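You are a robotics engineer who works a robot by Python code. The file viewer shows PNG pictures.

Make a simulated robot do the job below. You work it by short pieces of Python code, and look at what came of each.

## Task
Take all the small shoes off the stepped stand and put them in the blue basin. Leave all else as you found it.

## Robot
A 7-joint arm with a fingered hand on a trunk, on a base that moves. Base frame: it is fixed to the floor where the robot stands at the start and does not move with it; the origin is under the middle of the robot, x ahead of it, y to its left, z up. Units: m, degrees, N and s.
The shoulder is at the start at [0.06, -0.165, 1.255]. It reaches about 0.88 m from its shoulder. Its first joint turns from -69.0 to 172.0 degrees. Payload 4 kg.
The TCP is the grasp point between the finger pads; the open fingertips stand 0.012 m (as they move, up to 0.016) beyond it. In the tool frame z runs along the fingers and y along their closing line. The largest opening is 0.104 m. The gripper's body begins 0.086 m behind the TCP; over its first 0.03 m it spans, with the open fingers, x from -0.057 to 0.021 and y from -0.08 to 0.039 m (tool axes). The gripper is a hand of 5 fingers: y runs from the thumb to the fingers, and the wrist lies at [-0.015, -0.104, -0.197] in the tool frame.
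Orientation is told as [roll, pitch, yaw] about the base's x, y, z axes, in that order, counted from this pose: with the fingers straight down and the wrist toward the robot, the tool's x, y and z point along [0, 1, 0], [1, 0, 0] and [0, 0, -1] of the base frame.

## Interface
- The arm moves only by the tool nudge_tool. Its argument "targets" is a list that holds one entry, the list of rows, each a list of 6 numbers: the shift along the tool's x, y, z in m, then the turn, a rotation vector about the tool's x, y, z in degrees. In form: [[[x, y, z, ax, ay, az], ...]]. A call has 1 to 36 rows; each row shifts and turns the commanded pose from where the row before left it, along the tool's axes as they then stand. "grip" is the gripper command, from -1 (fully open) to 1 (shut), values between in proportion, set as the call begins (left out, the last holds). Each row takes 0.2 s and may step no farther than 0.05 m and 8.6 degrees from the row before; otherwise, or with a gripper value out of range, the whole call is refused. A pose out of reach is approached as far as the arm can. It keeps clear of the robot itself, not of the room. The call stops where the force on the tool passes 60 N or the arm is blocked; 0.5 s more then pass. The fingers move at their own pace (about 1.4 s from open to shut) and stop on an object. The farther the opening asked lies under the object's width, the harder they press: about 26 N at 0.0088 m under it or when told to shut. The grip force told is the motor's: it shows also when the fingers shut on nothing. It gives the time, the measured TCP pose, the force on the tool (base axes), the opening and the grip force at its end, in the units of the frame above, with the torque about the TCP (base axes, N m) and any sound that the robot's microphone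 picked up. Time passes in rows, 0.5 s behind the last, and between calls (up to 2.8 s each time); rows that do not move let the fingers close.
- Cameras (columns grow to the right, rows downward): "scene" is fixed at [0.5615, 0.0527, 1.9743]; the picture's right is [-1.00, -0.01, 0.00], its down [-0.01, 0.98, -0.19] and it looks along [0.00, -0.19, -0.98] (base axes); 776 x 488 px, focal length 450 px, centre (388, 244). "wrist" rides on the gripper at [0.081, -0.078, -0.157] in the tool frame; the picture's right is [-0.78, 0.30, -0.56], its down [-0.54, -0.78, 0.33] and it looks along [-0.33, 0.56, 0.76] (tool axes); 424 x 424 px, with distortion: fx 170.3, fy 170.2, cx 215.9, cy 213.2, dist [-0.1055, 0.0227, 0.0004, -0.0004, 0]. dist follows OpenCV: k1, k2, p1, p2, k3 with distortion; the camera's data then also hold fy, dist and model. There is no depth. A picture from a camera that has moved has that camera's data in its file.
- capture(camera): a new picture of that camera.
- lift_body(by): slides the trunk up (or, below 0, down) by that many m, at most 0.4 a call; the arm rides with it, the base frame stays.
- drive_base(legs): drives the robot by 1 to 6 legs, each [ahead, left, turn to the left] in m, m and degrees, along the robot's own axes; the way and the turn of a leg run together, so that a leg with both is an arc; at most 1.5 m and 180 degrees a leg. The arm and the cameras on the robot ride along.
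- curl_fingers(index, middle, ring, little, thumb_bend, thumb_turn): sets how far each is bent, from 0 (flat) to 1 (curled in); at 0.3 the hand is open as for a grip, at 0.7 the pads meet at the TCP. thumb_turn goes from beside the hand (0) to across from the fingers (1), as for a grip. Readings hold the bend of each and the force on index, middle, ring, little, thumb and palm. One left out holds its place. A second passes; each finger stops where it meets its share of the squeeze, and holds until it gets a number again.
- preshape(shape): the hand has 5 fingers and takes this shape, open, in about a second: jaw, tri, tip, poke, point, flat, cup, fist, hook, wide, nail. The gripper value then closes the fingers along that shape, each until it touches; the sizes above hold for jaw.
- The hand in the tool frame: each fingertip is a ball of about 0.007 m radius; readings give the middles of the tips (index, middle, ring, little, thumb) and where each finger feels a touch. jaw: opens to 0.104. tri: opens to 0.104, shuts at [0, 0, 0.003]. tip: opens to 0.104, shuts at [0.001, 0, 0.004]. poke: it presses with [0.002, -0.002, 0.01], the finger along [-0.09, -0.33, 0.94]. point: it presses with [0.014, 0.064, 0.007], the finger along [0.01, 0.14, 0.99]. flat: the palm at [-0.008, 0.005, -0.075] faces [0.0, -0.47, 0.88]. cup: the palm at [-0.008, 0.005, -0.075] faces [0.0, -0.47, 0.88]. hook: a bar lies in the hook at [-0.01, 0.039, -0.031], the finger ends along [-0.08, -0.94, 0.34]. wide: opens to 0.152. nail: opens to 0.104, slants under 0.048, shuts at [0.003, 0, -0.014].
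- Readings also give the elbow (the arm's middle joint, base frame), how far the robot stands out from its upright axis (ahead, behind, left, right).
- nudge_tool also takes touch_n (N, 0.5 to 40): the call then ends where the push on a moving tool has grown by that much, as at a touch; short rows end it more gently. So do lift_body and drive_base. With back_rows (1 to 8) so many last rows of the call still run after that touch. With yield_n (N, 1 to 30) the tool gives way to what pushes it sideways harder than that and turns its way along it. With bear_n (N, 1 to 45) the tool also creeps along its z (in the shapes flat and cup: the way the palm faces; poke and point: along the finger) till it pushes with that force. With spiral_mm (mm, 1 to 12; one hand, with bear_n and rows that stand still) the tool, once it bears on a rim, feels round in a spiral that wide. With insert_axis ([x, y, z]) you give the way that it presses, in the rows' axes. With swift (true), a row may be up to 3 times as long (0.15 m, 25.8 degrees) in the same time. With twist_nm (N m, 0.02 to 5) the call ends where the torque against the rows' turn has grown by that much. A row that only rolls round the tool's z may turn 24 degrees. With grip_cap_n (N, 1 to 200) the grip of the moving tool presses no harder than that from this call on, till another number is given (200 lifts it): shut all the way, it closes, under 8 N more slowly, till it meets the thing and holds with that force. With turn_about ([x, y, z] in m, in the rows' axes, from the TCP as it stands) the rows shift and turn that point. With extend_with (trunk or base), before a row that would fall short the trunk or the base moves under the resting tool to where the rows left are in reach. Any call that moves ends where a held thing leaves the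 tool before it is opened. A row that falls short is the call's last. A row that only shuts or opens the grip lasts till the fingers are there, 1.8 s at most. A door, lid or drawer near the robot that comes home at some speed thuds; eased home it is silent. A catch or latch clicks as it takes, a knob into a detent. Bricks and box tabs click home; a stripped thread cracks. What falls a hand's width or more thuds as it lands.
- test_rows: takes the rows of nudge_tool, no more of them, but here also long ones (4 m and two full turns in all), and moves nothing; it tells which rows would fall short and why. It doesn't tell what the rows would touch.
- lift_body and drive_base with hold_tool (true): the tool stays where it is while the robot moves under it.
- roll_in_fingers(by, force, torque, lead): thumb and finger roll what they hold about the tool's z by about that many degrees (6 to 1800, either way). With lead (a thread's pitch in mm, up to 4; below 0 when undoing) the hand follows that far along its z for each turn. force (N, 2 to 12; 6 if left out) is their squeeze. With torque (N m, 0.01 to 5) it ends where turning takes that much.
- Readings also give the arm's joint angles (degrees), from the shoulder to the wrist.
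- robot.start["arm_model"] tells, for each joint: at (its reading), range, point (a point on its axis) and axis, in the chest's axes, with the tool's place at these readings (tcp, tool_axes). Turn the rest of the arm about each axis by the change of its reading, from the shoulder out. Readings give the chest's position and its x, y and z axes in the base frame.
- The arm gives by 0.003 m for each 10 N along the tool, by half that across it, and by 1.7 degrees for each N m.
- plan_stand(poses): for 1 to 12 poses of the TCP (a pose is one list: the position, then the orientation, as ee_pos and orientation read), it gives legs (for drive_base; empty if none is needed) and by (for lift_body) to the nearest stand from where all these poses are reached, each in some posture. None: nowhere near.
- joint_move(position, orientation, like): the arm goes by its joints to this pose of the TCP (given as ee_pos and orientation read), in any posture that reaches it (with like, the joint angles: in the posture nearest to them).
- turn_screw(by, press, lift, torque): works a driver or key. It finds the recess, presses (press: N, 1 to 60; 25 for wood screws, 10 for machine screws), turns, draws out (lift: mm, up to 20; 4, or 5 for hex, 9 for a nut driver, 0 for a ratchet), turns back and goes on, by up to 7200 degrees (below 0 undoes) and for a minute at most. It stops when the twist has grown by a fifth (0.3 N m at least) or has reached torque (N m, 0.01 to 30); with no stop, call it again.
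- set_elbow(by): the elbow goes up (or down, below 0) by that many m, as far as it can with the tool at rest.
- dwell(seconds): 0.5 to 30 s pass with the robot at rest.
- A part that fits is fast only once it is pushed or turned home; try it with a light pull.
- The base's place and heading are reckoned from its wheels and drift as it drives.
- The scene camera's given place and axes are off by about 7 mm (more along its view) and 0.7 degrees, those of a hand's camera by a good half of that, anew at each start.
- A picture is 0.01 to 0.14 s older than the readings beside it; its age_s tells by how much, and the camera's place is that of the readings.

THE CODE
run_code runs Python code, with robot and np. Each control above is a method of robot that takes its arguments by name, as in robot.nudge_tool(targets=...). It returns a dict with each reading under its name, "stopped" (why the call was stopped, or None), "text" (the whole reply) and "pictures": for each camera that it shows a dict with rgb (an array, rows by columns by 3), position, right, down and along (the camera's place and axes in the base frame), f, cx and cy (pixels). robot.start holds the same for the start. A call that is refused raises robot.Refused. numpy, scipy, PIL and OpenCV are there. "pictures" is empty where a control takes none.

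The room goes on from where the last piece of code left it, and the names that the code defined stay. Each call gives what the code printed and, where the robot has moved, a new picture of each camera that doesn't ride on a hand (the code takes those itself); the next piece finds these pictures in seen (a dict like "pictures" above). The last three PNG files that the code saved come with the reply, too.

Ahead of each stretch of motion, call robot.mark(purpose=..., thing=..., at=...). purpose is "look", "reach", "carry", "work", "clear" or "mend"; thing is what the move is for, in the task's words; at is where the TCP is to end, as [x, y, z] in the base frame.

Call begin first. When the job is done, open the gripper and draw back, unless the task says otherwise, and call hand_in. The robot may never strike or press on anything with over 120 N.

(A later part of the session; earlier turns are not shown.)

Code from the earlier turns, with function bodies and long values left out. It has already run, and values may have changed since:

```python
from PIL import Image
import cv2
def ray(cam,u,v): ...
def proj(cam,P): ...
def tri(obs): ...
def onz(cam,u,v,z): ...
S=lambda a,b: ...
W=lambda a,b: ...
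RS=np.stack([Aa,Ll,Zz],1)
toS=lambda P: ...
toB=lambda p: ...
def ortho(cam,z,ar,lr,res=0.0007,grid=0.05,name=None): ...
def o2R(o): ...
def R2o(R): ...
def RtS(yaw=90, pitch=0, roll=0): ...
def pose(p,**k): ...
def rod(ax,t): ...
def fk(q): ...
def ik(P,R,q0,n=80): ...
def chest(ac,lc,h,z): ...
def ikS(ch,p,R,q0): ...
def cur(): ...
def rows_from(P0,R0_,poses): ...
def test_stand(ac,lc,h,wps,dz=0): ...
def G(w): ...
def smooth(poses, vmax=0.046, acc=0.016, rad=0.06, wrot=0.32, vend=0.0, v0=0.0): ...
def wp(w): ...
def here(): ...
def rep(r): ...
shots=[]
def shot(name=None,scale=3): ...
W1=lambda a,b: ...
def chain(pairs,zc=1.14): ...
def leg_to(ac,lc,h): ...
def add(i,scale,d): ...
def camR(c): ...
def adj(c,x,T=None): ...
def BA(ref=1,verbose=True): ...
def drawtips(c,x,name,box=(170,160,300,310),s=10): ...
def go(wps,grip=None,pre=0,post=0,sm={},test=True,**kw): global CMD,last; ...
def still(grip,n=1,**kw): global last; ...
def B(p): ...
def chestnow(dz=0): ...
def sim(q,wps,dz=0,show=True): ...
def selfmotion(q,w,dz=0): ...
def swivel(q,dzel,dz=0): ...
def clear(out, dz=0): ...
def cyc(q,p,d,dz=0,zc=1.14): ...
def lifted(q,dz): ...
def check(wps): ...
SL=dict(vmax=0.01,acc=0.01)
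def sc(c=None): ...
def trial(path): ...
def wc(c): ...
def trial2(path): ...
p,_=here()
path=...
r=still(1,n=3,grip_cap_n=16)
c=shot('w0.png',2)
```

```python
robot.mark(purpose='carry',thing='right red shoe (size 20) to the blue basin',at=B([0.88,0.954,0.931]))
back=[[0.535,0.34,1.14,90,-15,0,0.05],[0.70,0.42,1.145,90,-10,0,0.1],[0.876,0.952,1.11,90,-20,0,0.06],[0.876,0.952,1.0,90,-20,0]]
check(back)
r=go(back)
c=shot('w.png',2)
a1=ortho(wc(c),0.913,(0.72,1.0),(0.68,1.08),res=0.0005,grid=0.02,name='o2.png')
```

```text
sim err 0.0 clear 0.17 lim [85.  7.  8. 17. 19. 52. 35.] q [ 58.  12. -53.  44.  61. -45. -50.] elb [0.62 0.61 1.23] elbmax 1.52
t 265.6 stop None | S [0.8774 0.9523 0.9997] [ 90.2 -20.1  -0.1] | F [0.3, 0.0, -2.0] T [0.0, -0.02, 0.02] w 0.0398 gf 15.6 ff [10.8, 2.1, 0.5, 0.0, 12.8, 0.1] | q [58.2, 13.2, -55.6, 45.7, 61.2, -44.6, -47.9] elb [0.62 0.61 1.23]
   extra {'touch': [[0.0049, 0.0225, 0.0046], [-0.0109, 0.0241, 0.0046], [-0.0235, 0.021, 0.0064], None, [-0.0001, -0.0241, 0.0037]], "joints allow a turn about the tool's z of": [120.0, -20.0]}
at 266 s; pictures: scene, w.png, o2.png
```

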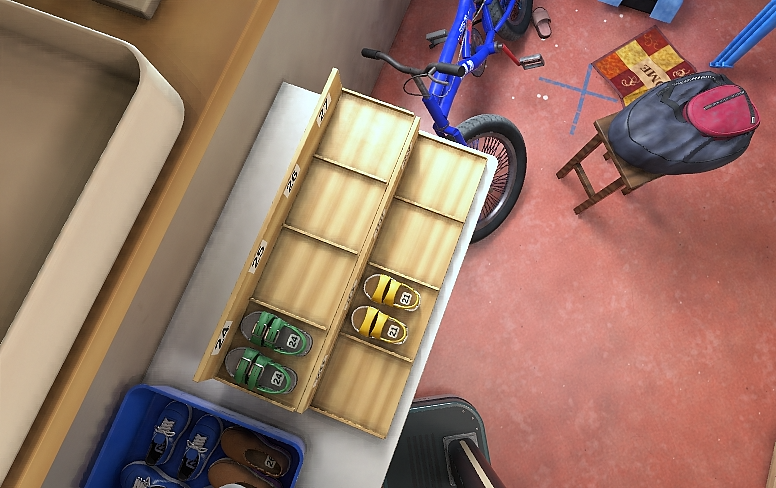

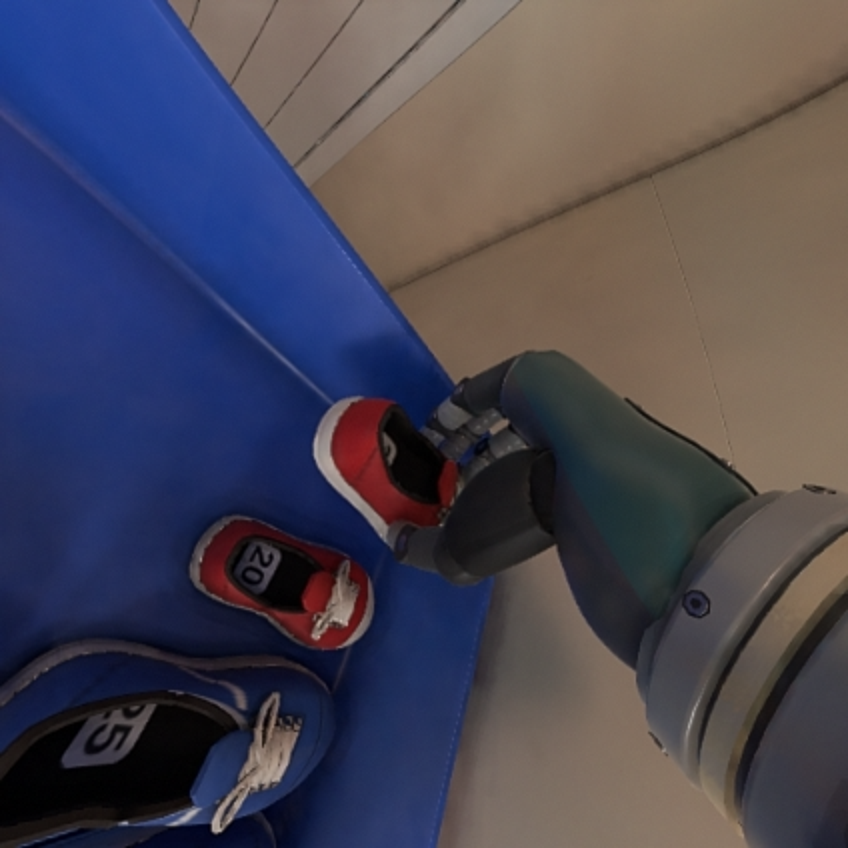

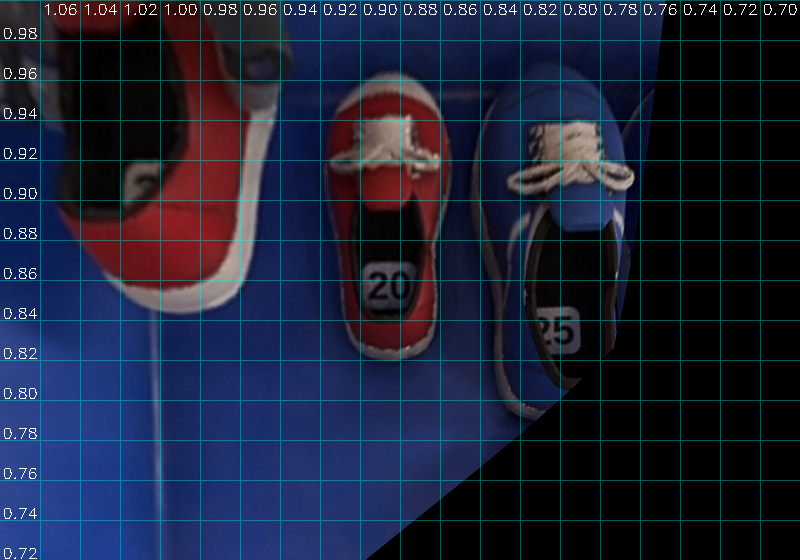

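```python
r=go([[0.879,0.953,0.925,90,-20,0]],touch_n=4,sm=SL)
c=shot('w0.png',2)
p,_=here()
assert p[2]<0.945
robot.mark(purpose='clear',thing='right red shoe (size 20)',at=B([p[0],p[1],1.02]))
r=still(G(0.054))
for i,s in enumerate(shots): 
    if i>28: print(i,toS(wc(s)['position']).round(3),end=' | ')
def vview(cam,axis,val,ur,zr,res=0.0003,grid=0.01):
    u=np.arange(ur[0],ur[1],res);z=np.arange(zr[1],zr[0],-res);U,Z=np.meshgrid(u,z)
    Pn=np.stack([U.ravel(),np.full(U.size,val),Z.ravel()],1) if axis=='l' else np.stack([np.full(U.size,val),U.ravel(),Z.ravel()],1)
    uv=proj(cam,Pn@RS.T).astype(np.float32)
    im=np.ascontiguousarray(cv2.remap(cam['rgb'],uv[:,0].reshape(U.shape),uv[:,1].reshape(U.shape),cv2.INTER_CUBIC));ov=im.copy()
    for g in np.arange(np.ceil(ur[0]/grid)*grid,ur[1],grid):
        x=int((g-ur[0])/res);cv2.line(ov,(x,0),(x,im.shape[0]),(0,255,255),1)
        if round(g/grid)%2==0:
            for I in(im,ov):cv2.putText(I,'%.2f'%g,(x+1,12),0,0.45,(255,255,255),1)
    for g in np.arange(np.ceil(zr[0]/grid)*grid,zr[1],grid):
        y=int((zr[1]-g)/res);cv2.line(ov,(0,y),(im.shape[1],y),(0,255,255),1)
        for I in(im,ov):cv2.putText(I,'%.2f'%g,(1,y-2),0,0.45,(255,255,255),1)
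    return cv2.addWeighted(im,.75,ov,.25,0)
```

```text
t 269.1 stop stopped in row 8: the force on the tool changed by as much as was asked; the commanded pose now lies on the row's line, as far along as the tool got | S [0.8807 0.9546 0.9341] [ 90.2 -20.3   0.2] | F [-0.1, -1.0, 1.2] T [-0.03, -0.07, -0.01] w 0.0395 gf 15.7 ff [10.8, 4.0, 3.1, 0.0, 13.2, 0.0] | q [57.3, 6.1, -54.2, 28.1, 69.0, -36.5, -63.4] elb [0.6  0.64 1.22]
   extra {'touch': [[0.0049, 0.0219, 0.005], [-0.0097, 0.0236, 0.0049], [-0.0229, 0.0221, 0.0083], None, [-0.0005, -0.0239, 0.0053]], "joints allow a turn about the tool's z of": [10.0, 0.0], 'stopped in row 8': "the force on the tool changed by as much as was asked; the commanded pose now lies on the row's line, as far along as the tool got"}
t 270.6 stop None | S [0.8808 0.951  0.9326] [ 90.  -20.1  -0.1] | F [-1.2, -4.4, -1.1] T [0.08, 0.0, -0.03] w 0.0558 gf 0.1 ff [0.0, 4.8, 0.1, 0.1, 0.5, 0.0] | q [57.2, 6.2, -54.2, 28.0, 69.0, -36.6, -63.2] elb [0.6  0.64 1.22]
   extra {'mean force': [-0.84, -2.57, -0.23], 'touch': [None, [-0.01, 0.0651, -0.0365], None, None, [-0.0002, -0.0433, 0.0031]], "joints allow a turn about the tool's z of": [10.0, 0.0]}
29 [ 0.45  -0.085  1.154] | 30 [0.746 0.722 1.141] | 31 [0.745 0.725 1.09 ] | 32 [ 0.641 -0.007  1.236] | 33 [ 0.643 -0.009  1.187] | 34 [0.608 0.522 1.166] | 35 [0.61  0.52  1.115] | 36 [0.61  0.52  1.115] | 37 [ 0.649 -0.084  1.188] | 38 [0.618 0.591 1.167] | 39 [0.613 0.586 1.116] | 40 [0.615 0.582 1.286] | 41 [0.615 0.581 1.285] | 42 [0.601 0.169 1.218] | 43 [0.6   0.164 1.161] | 44 [0.743 0.681 1.124] | 45 [0.74  0.671 1.068] | 46 [0.602 0.083 1.214] | 47 [0.744 0.748 1.124] | 48 [0.746 0.742 1.059] | 49 [0.418 0.34  1.116] | 50 [0.414 0.338 1.068] | 51 [0.49  0.482 1.23 ] | 52 [0.756 0.811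 1.111] | 53 [0.76  0.808 1.055] | 54 [0.408 0.265 1.11 ] | 55 [0.415 0.262 1.064] | 56 [0.75  0.874 1.119] | 57 [0.752 0.876 1.055] |
at 271 s; pictures: scene, w0.png
```

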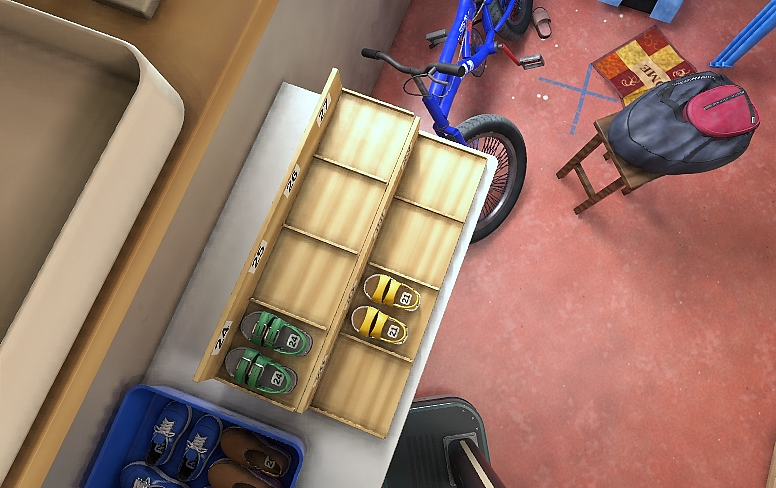

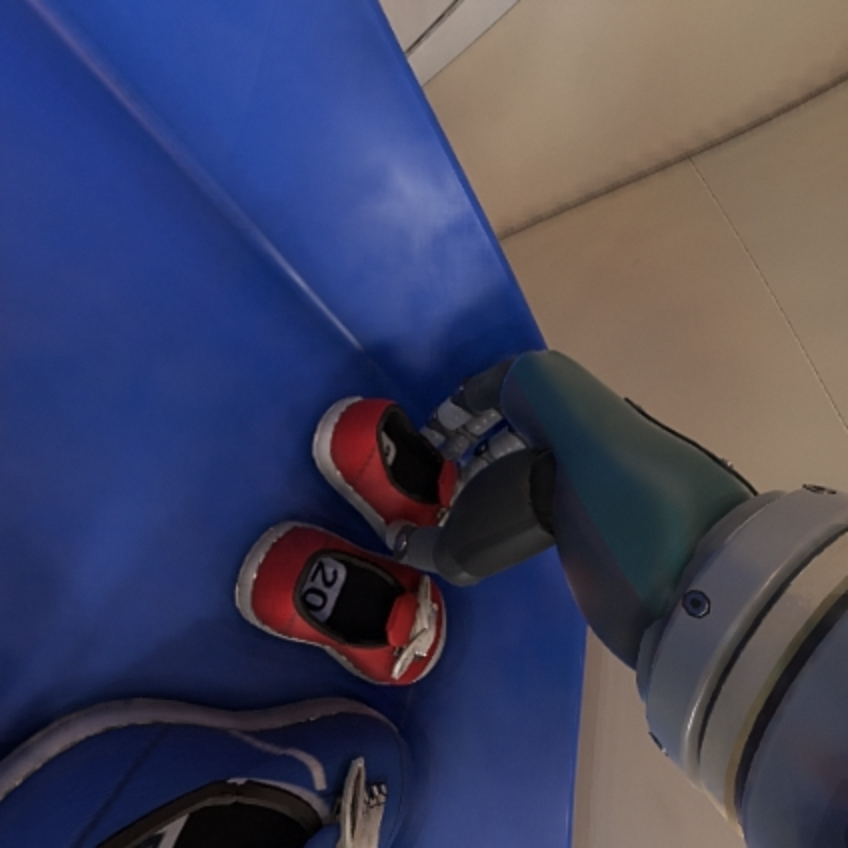

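```python
A=[vview(wc(shots[i]),'l',0.308,(0.64,0.83),(1.0,1.09)) for i in (46,42)]
Bv=[vview(wc(shots[i]),'a',0.735,(0.28,0.47),(1.0,1.09)) for i in (49,51)]
Y=[vview(wc(shots[i]),'l',0.137,(0.45,0.64),(0.91,1.0)) for i in (33,13)]
Y2=[vview(wc(shots[i]),'a',0.542,(0.14,0.33),(0.91,1.0)) for i in (55,54)]
w_=min(x.shape[1] for x in A+Bv+Y+Y2)
Image.fromarray(np.vstack([np.hstack([x[:,:w_] for x in R_]) for R_ in (A,Bv,Y,Y2)])).save('o1.png')
```

```text
at 271 s; pictures: o1.png
```

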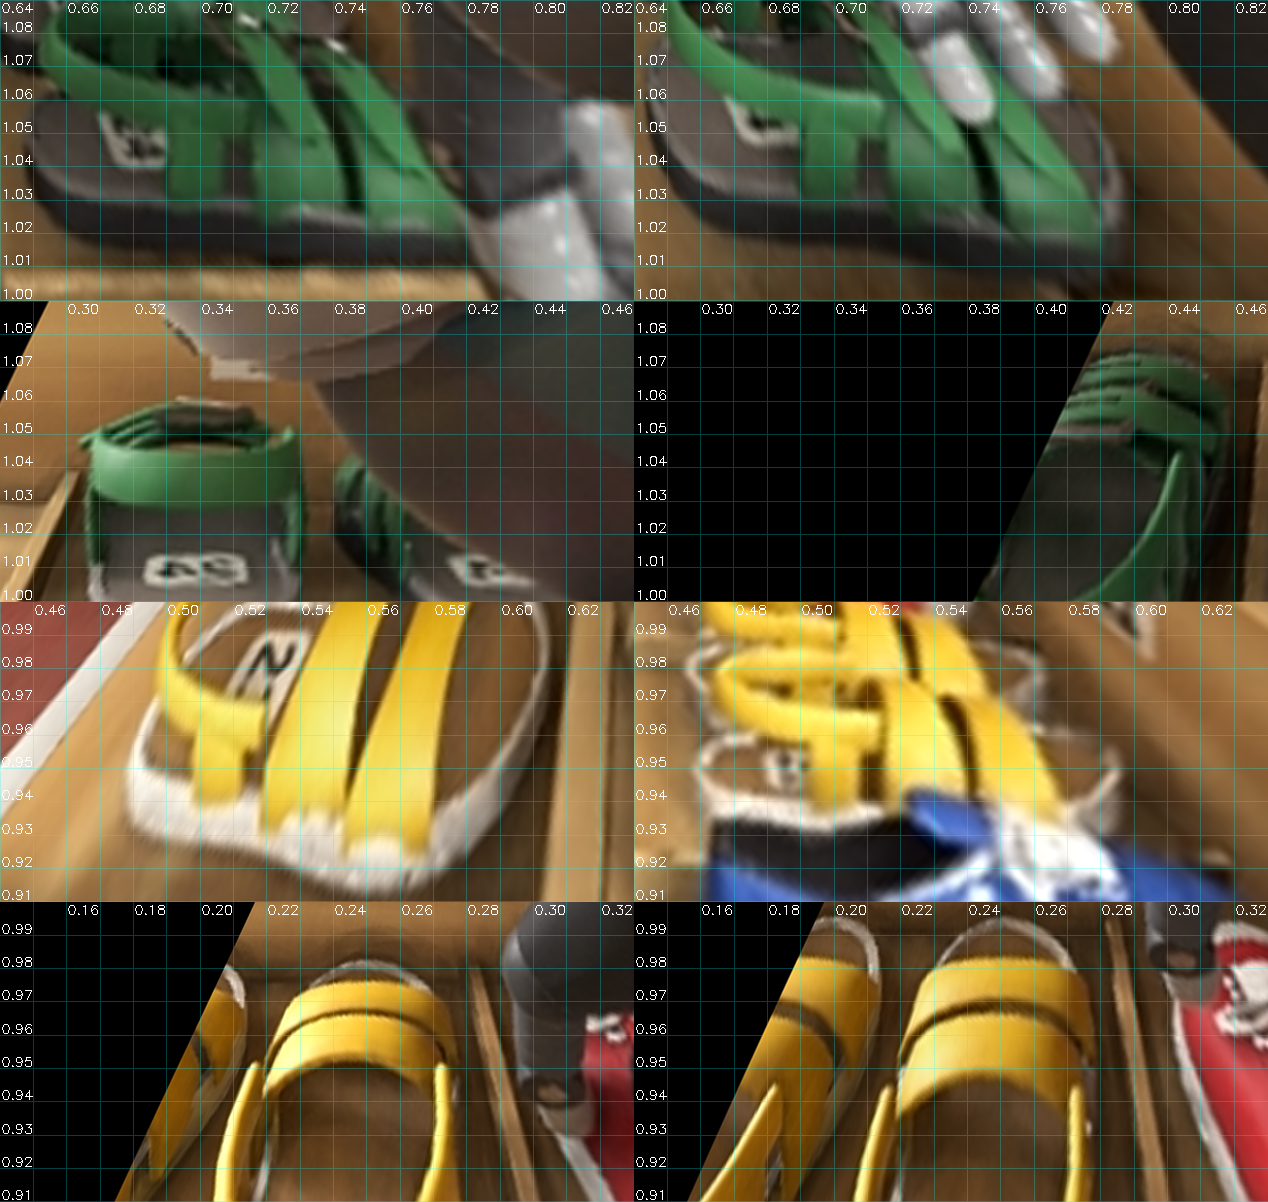

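```python
CMD=cur();p,_=here()
robot.mark(purpose='reach',thing='left green sandal (size 24)',at=B([0.736,0.421,1.032]))
path=[[p[0]-0.002,p[1]-0.004,1.0,90,-20,0,0.02],[p[0]-0.01,p[1]-0.01,1.125,90,-18,0,0.06],[0.736,0.421,1.125,90,0,0,0.04],[0.736,0.421,1.082,90,0,0]]
o=check(path+[[0.736,0.421,1.032,90,0,0]])
r=go(path)
c=shot('w.png',3)
a1=ortho(wc(c),1.02,(0.62,0.83),(0.26,0.5),res=0.0003,grid=0.02,name='o2.png')
```

```text
sim err 0.0 clear 0.147 lim [86. 32. 90. 32. 20. 51. 76.] q [ 20.  96. -57.  92. 143. -47. -96.] elb [0.51 0.23 1.42] elbmax 1.47
t 275.4 stop None | S [0.732  0.4223 1.0845] [90.1  0.1 -0.1] | F [0.4, -0.1, -0.2] T [0.02, -0.01, 0.02] w 0.0547 gf 0.0 ff [0.1, 0.0, 0.0, 0.1, 0.0, 0.0] | q [22.0, 101.6, -53.6, 97.7, 142.6, -48.9, -90.4] elb [0.5  0.22 1.45]
   extra {"joints allow a turn about the tool's z of": [90.0, -130.0]}
at 275 s; pictures: scene, w.png, o2.png
```

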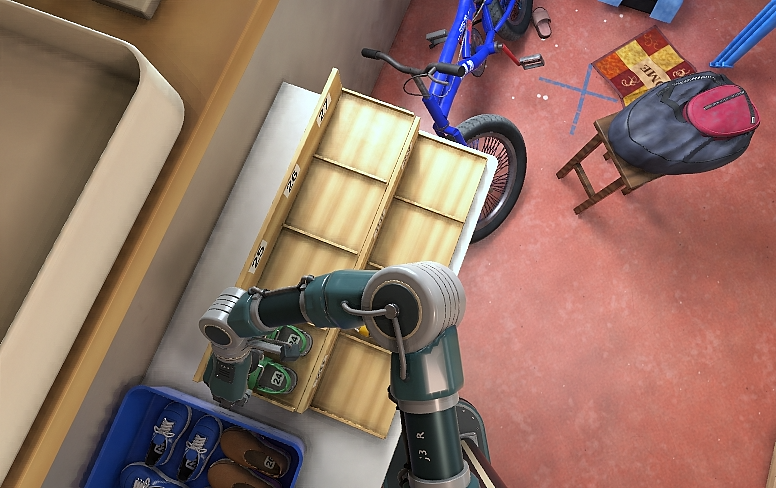

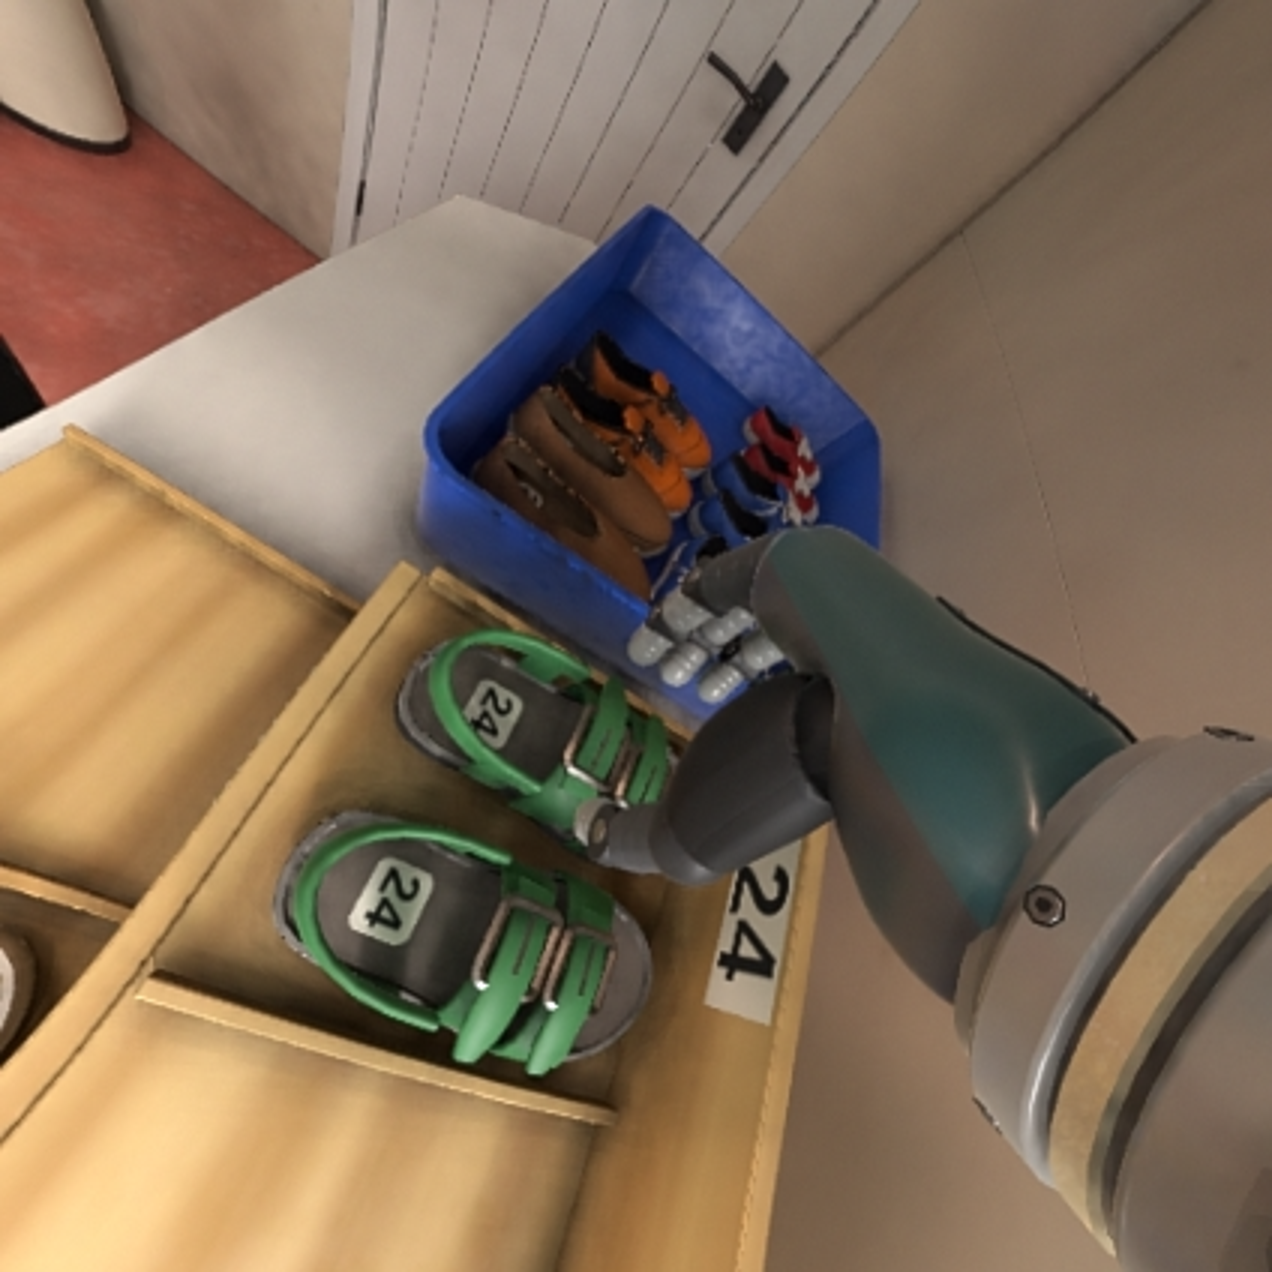

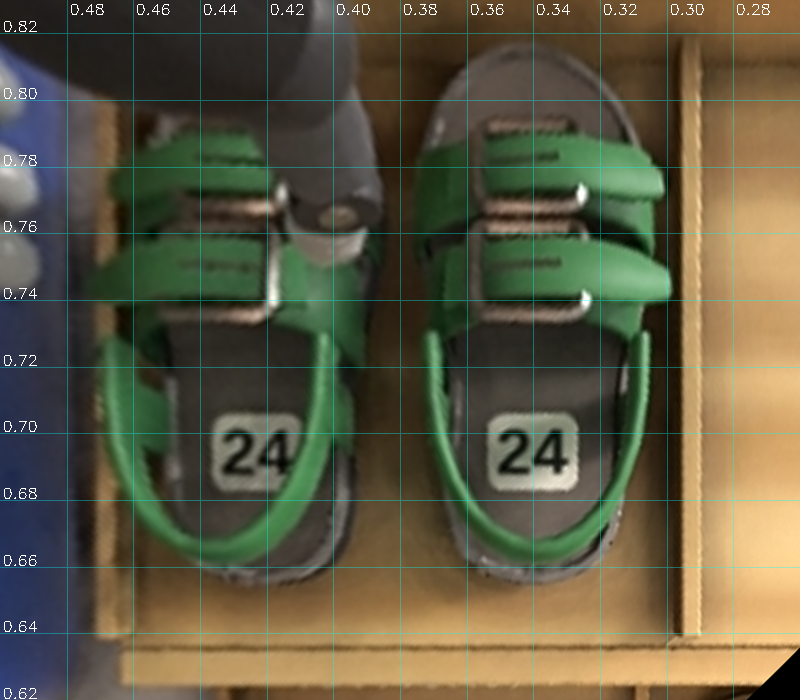

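```python
r=go([[0.738,0.423,1.031,90,0,0]],grip=G(0.072),touch_n=5,sm=SL)
c=shot('w0.png',2)
if not r['stopped']:
    r=still(1,n=3,grip_cap_n=16);print(r['fingertips'])
    c=shot('w1.png',3)
```

```text
t 277.9 stop None | S [0.7352 0.4241 1.0333] [89.9  0.2 -0.2] | F [-0.2, 0.1, -0.3] T [0.01, -0.03, 0.01] w 0.0727 gf 0.1 ff [0.0, 0.0, 0.0, 0.1, 0.1, 0.0] | q [20.5, 95.5, -55.9, 93.7, 140.8, -46.0, -93.0] elb [0.51 0.22 1.42]
   extra {"joints allow a turn about the tool's z of": [80.0, -130.0]}
t 279.6 stop None | S [0.7356 0.4226 1.034 ] [89.9  0.1 -0.2] | F [-0.1, -0.7, 0.7] T [0.0, -0.03, 0.03] w 0.0508 gf 16.2 ff [7.2, 4.1, 0.9, 0.0, 12.9, 0.0] | q [20.5, 95.6, -55.8, 93.6, 140.8, -46.1, -93.0] elb [0.51 0.22 1.42]
   extra {'mean force': [-0.05, 0.14, 0.12], 'touch': [[0.0062, 0.0271, 0.0047], [-0.0098, 0.0268, 0.0051], [-0.0274, 0.0293, 0.0032], None, [0.0, -0.0314, 0.0043]], "joints allow a turn about the tool's z of": [80.0, -130.0]}
[[0.0058, 0.0312, 0.003], [-0.011, 0.0308, 0.0044], [-0.0272, 0.0345, -0.0006], [-0.043, 0.0425, -0.012], [0.0003, -0.0359, 0.0021]]
at 280 s; pictures: scene, w0.png, w1.png
```

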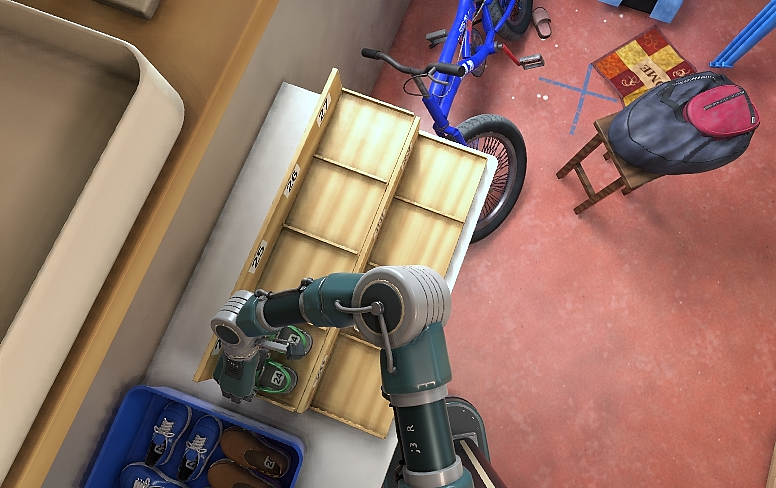

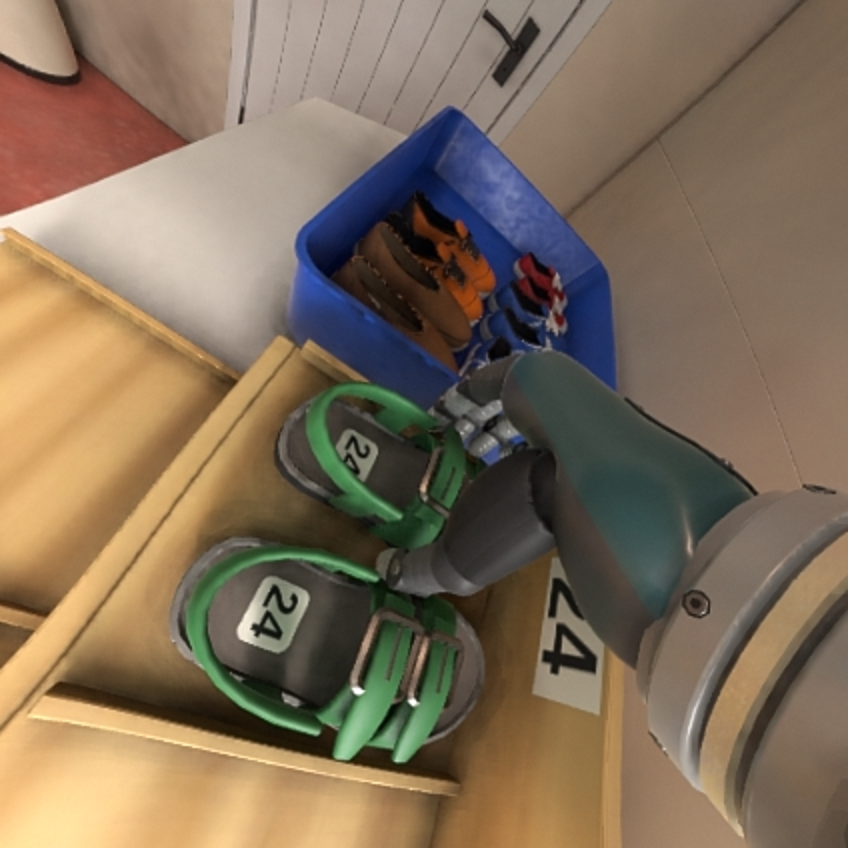

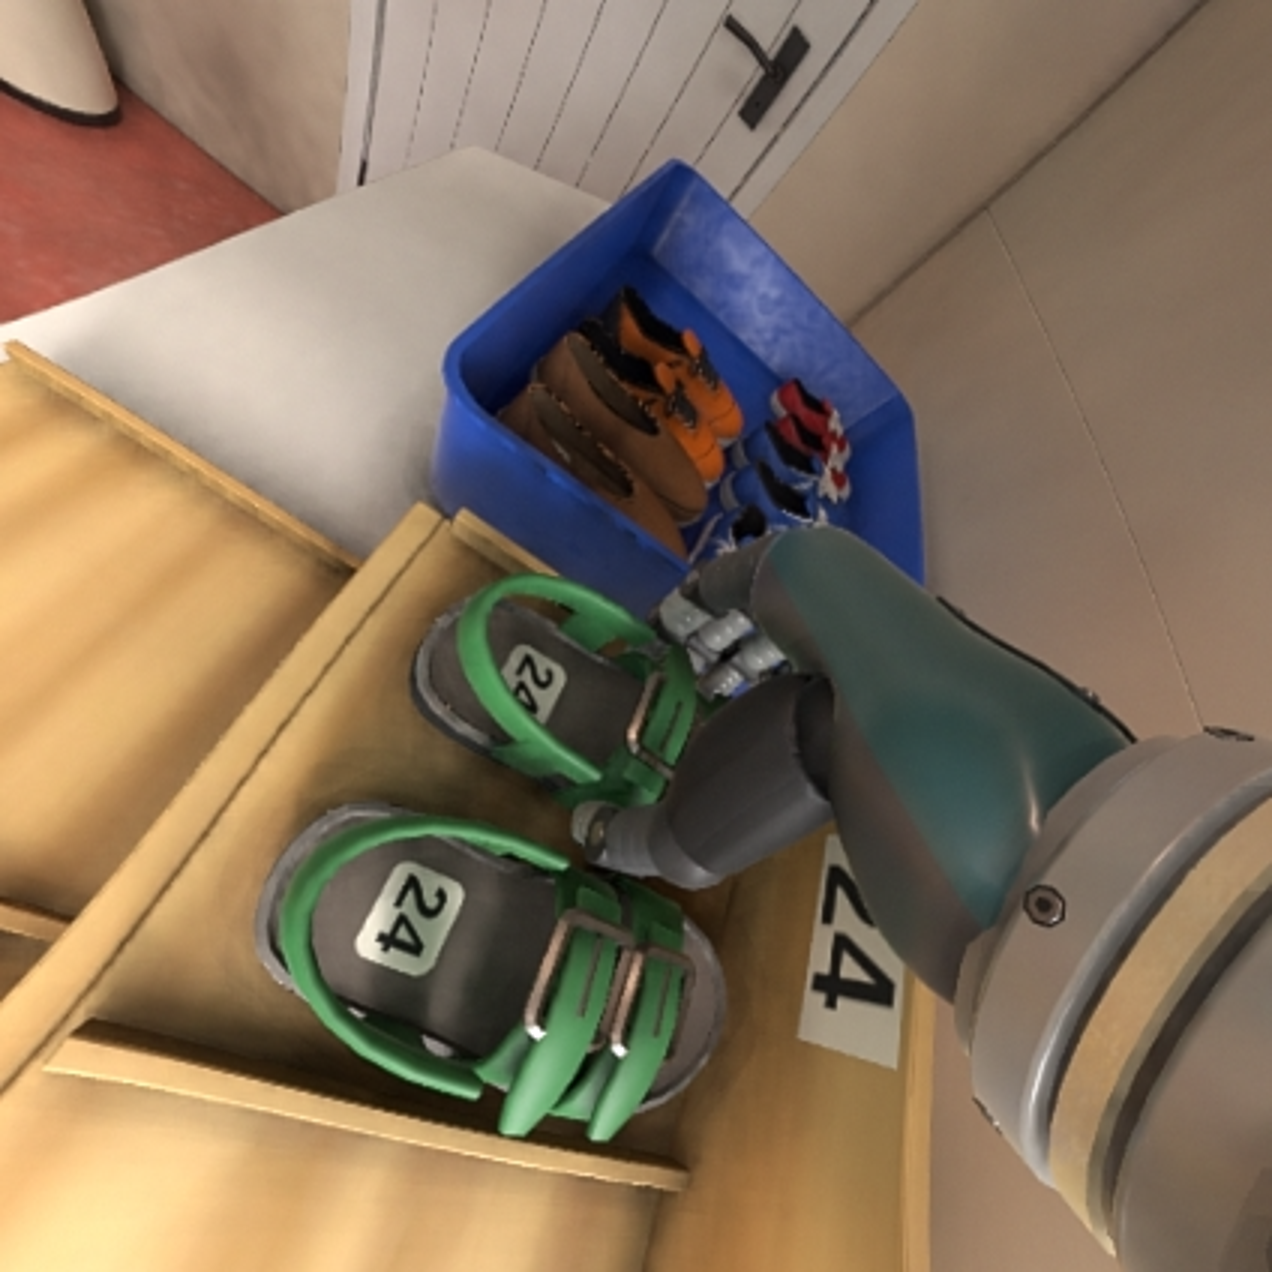

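```python
robot.mark(purpose='carry',thing='left green sandal (size 24) to the blue basin',at=B([0.692,0.877,0.935]))
path=[[0.728,0.425,1.105,90,0,0,0.05],[0.693,0.882,1.10,90,0,0,0.06],[0.693,0.882,0.995,90,0,0]]
o=check(path+[[0.692,0.877,0.93,90,0,0]])
r=go(path)
c=shot('w.png',2)
a1=ortho(wc(c),0.915,(0.56,0.88),(0.68,1.08),res=0.0005,grid=0.02,name='o2.png')
```

```text
sim err 0.0 clear 0.107 lim [85. 46. 92. 32. 22. 45. 80.] q [ 38.  28. -55.  81.  61. -52. -27.] elb [0.58 0.48 1.16] elbmax 1.45
t 283.0 stop None | S [0.6881 0.8848 0.9974] [90.1  0.2 -0.1] | F [-0.2, -0.7, -0.6] T [0.03, -0.01, -0.05] w 0.0495 gf 16.6 ff [8.4, 4.9, 1.4, 0.0, 14.9, 0.1] | q [41.6, 30.2, -54.0, 89.9, 60.7, -59.8, -18.8] elb [0.6  0.48 1.18]
   extra {'touch': [[0.0064, 0.0265, 0.0054], [-0.0099, 0.0248, 0.0057], [-0.0259, 0.0284, 0.0034], None, [0.0014, -0.0304, 0.0044]], "joints allow a turn about the tool's z of": [140.0, -150.0]}
at 283 s; pictures: scene, w.png, o2.png
```

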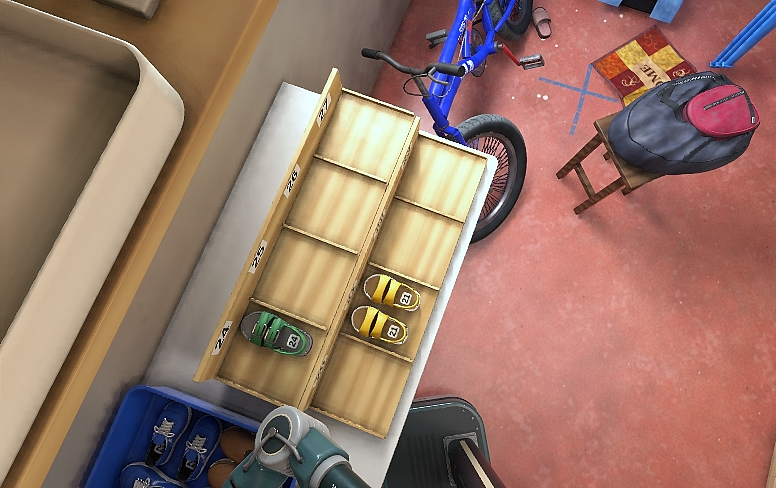

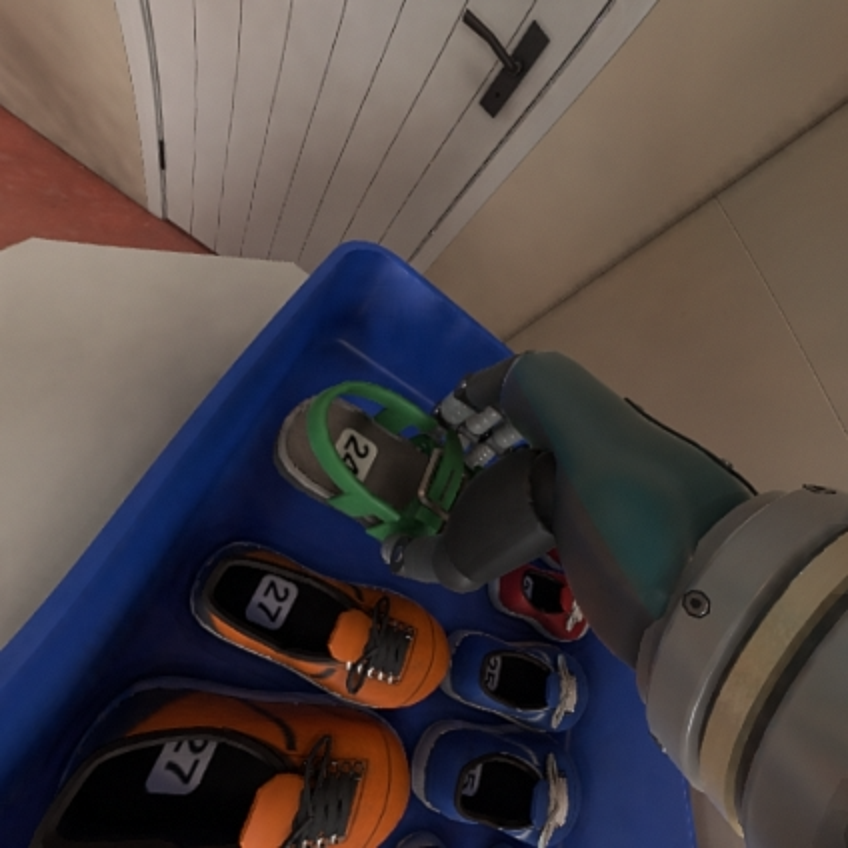

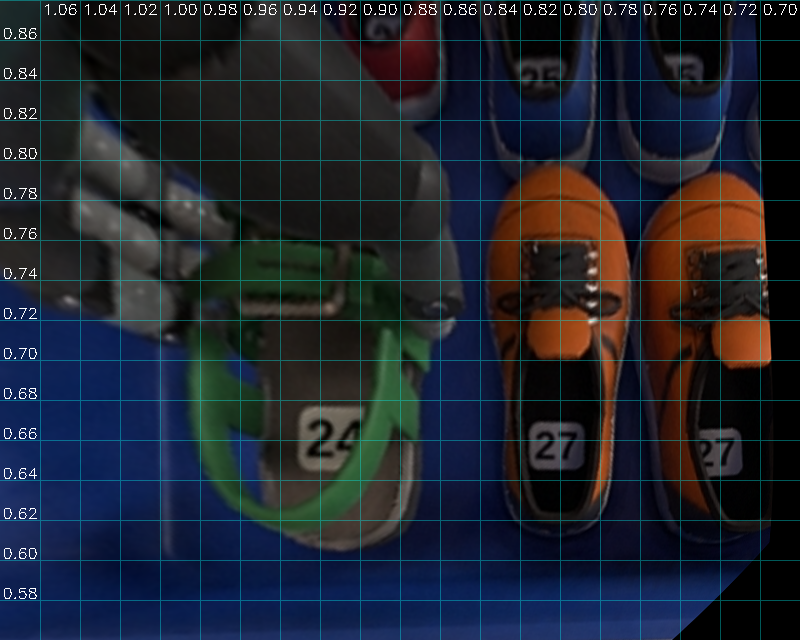

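```python
r=go([[0.692,0.876,0.927,90,0,0]],touch_n=4,sm=SL)
c=shot('w0.png',2)
p,_=here()
assert p[2]<0.945
robot.mark(purpose='clear',thing='left green sandal (size 24)',at=B([p[0],p[1],1.02]))
r=still(G(0.066))
robot.mark(purpose='reach',thing='right green sandal (size 24)',at=B([0.736,0.34,1.032]))
path=[[p[0],p[1]+0.004,1.0,90,0,0,0.02],[p[0],p[1]+0.004,1.12,90,0,0,0.06],[0.737,0.339,1.12,90,0,0,0.04],[0.737,0.339,1.08,90,0,0]]
o=check(path+[[0.736,0.34,1.032,90,0,0]])
r=go(path)
c=shot('w.png',2)
a1=ortho(wc(c),1.02,(0.62,0.83),(0.26,0.5),res=0.0004,grid=0.02,name='o2.png')
```

```text
(resync [-0.0036  0.0043  0.0024] )
t 286.5 stop stopped in row 8: the force on the tool changed by as much as was asked; the commanded pose now lies on the row's line, as far along as the tool got | S [0.6939 0.8757 0.934 ] [90.1  0.1 -0. ] | F [-0.1, 1.9, -0.2] T [0.04, -0.01, 0.06] w 0.0496 gf 15.6 ff [8.9, 5.9, 1.7, 0.0, 14.4, 0.0] | q [37.6, 28.8, -54.8, 82.3, 61.4, -52.9, -26.2] elb [0.59 0.48 1.17]
   extra {'touch': [[0.0061, 0.0273, 0.0047], [-0.0098, 0.0252, 0.0061], [-0.0285, 0.0275, 0.0029], None, [0.0009, -0.0304, 0.0043]], "joints allow a turn about the tool's z of": [200.0, -100.0], 'stopped in row 8': "the force on the tool changed by as much as was asked; the commanded pose now lies on the row's line, as far along as the tool got"}
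t 288.0 stop None | S [0.6939 0.8757 0.9341] [90.1  0.1 -0.2] | F [-0.8, 2.0, 0.7] T [-0.07, -0.04, -0.05] w 0.068 gf 0.1 ff [0.1, 0.0, 0.1, 0.0, 2.2, 0.0] | q [37.6, 28.8, -54.8, 82.3, 61.2, -52.9, -25.9] elb [0.59 0.48 1.17]
   extra {'mean force': [-0.37, 1.89, 0.31], 'touch': [None, None, None, None, [-0.0011, -0.0523, -0.0069]], "joints allow a turn about the tool's z of": [200.0, -100.0]}
  sim err 0.0 clear 0.11 lim [78. 39. 84. 31.  8. 44. 60.] q [  19.   98.  -63.   81.  155.  -54. -112.] elb [0.51 0.22 1.43] elbmax 1.49
t 292.1 stop None | S [0.7349 0.339  1.0796] [90.  -0.2 -0. ] | F [-1.1, -0.4, 0.4] T [-0.02, 0.01, 0.0] w 0.0666 gf 0.0 ff [0.0, 0.1, 0.1, 0.0, 0.0, 0.0] | q [25.7, 104.3, -63.6, 87.3, 152.8, -56.3, -106.2] elb [0.49 0.22 1.46]
   extra {"joints allow a turn about the tool's z of": [100.0, -110.0]}
at 292 s; pictures: scene, w0.png, w.png, o2.png
```

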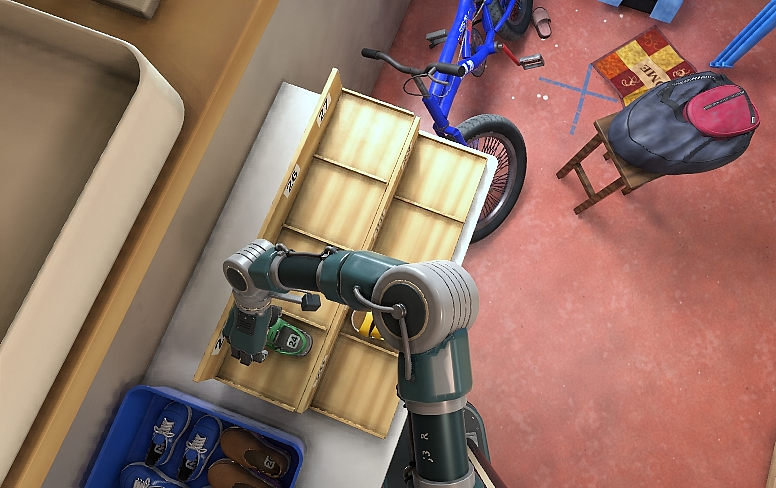

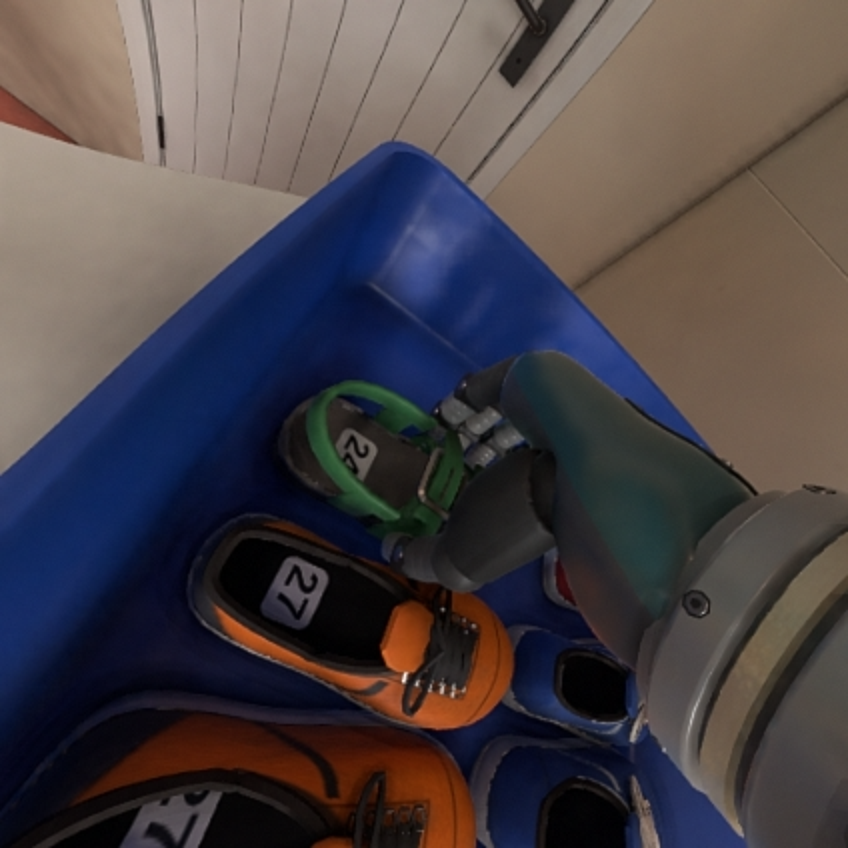

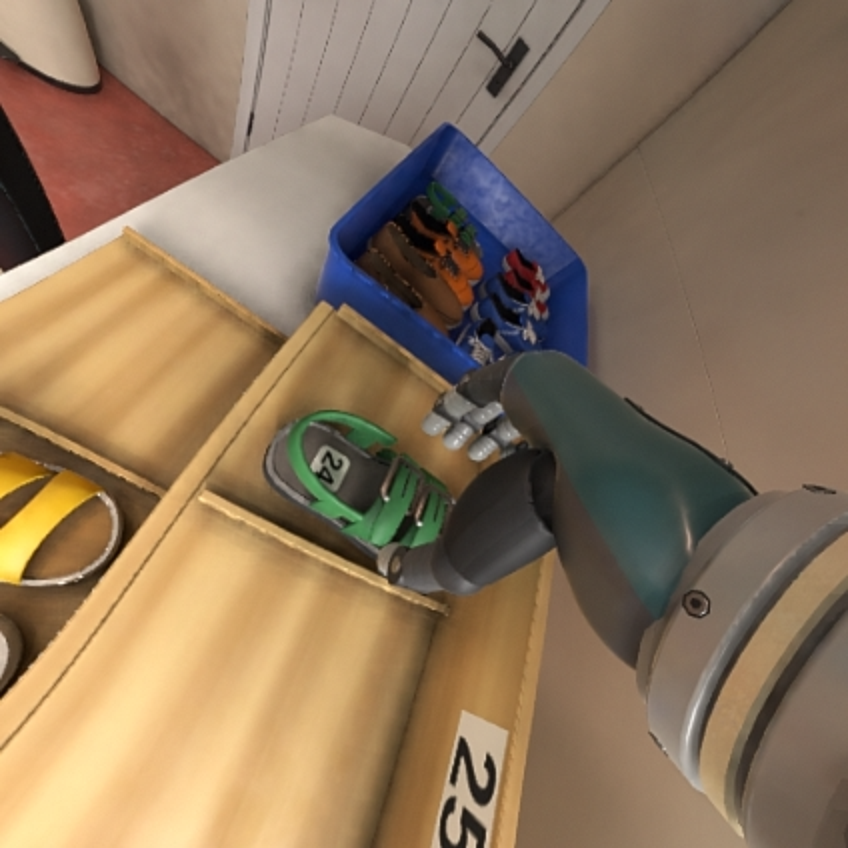

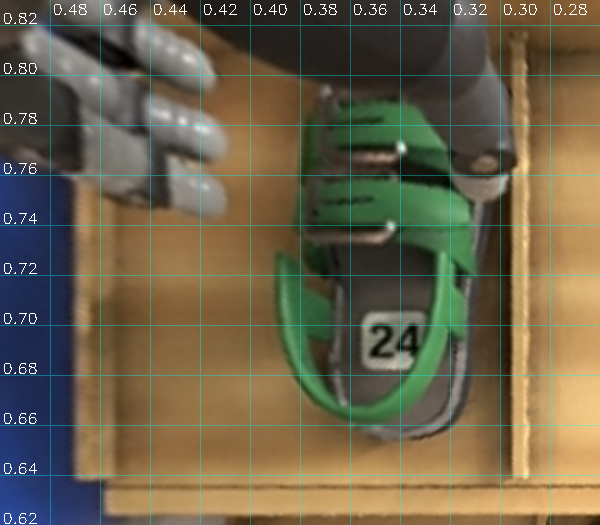

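```python
r=go([[0.738,0.339,1.033,90,0,0]],grip=G(0.074),touch_n=5,sm=SL)
assert not r['stopped']
r=still(1,n=3,grip_cap_n=16);print(r['fingertips'])
assert r['finger forces'][4]>6 and r['grip_width']>0.04
c=shot('w0.png',2)
robot.mark(purpose='carry',thing='right green sandal (size 24) to the blue basin',at=B([0.738,0.943,0.935]))
path=[[0.727,0.34,1.11,90,0,0,0.05],[0.735,0.943,1.10,90,0,0,0.06],[0.735,0.943,1.0,90,0,0]]
o=check(path+[[0.738,0.943,0.93,90,0,0]])
r=go(path)
c=shot('w.png',2)
a1=ortho(wc(c),0.915,(0.56,0.88),(0.72,1.1),res=0.0005,grid=0.02,name='o2.png')
```

```text
t 294.5 stop None | S [0.737  0.3389 1.0332] [89.9 -0.2 -0.1] | F [0.1, -0.8, -0.2] T [-0.01, -0.01, 0.0] w 0.0741 gf 0.0 ff [0.1, 0.1, 0.0, 0.0, 0.1, 0.1] | q [25.0, 98.9, -66.3, 83.4, 152.8, -53.7, -109.4] elb [0.5  0.22 1.43]
   extra {"joints allow a turn about the tool's z of": [100.0, -110.0]}
t 296.4 stop None | S [0.7355 0.3386 1.0339] [89.9 -0.2 -0.1] | F [1.2, 0.0, 0.7] T [-0.02, -0.01, 0.0] w 0.0507 gf 16.5 ff [7.9, 4.9, 1.3, 0.0, 14.4, 0.1] | q [25.0, 98.9, -66.3, 83.4, 152.7, -53.7, -109.4] elb [0.5  0.22 1.43]
   extra {'mean force': [0.13, 0.06, 0.3], 'touch': [[0.0059, 0.0312, 0.0051], [-0.0097, 0.0289, 0.0045], [-0.0272, 0.0321, 0.0031], None, [0.0002, -0.0272, 0.0034]], "joints allow a turn about the tool's z of": [100.0, -110.0]}
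[[0.006, 0.0343, 0.0037], [-0.0108, 0.0336, 0.0036], [-0.0283, 0.0361, 0.0005], [-0.0425, 0.0305, -0.0114], [0.0005, -0.0323, 0.0028]]
  sim err 0.0 clear 0.148 lim [84. 39. 81. 35. 11. 44. 63.] q [ 46.  16. -54.  60.  65. -53. -36.] elb [0.59 0.57 1.17] elbmax 1.47
t 300.5 stop None | S [0.7344 0.9435 0.9994] [90.  -0.2 -0.1] | F [0.7, 0.2, -1.1] T [0.01, -0.01, 0.01] w 0.0502 gf 16.3 ff [7.9, 5.0, 1.5, 0.0, 14.4, 0.0] | q [50.3, 20.5, -56.4, 71.4, 64.8, -58.0, -26.0] elb [0.61 0.55 1.2 ]
   extra {'touch': [[0.006, 0.0305, 0.005], [-0.0097, 0.0288, 0.0044], [-0.0276, 0.0316, 0.0033], None, [0.0003, -0.0265, 0.0041]], "joints allow a turn about the tool's z of": [160.0, -60.0]}
at 300 s; pictures: scene, w0.png, w.png, o2.png
```

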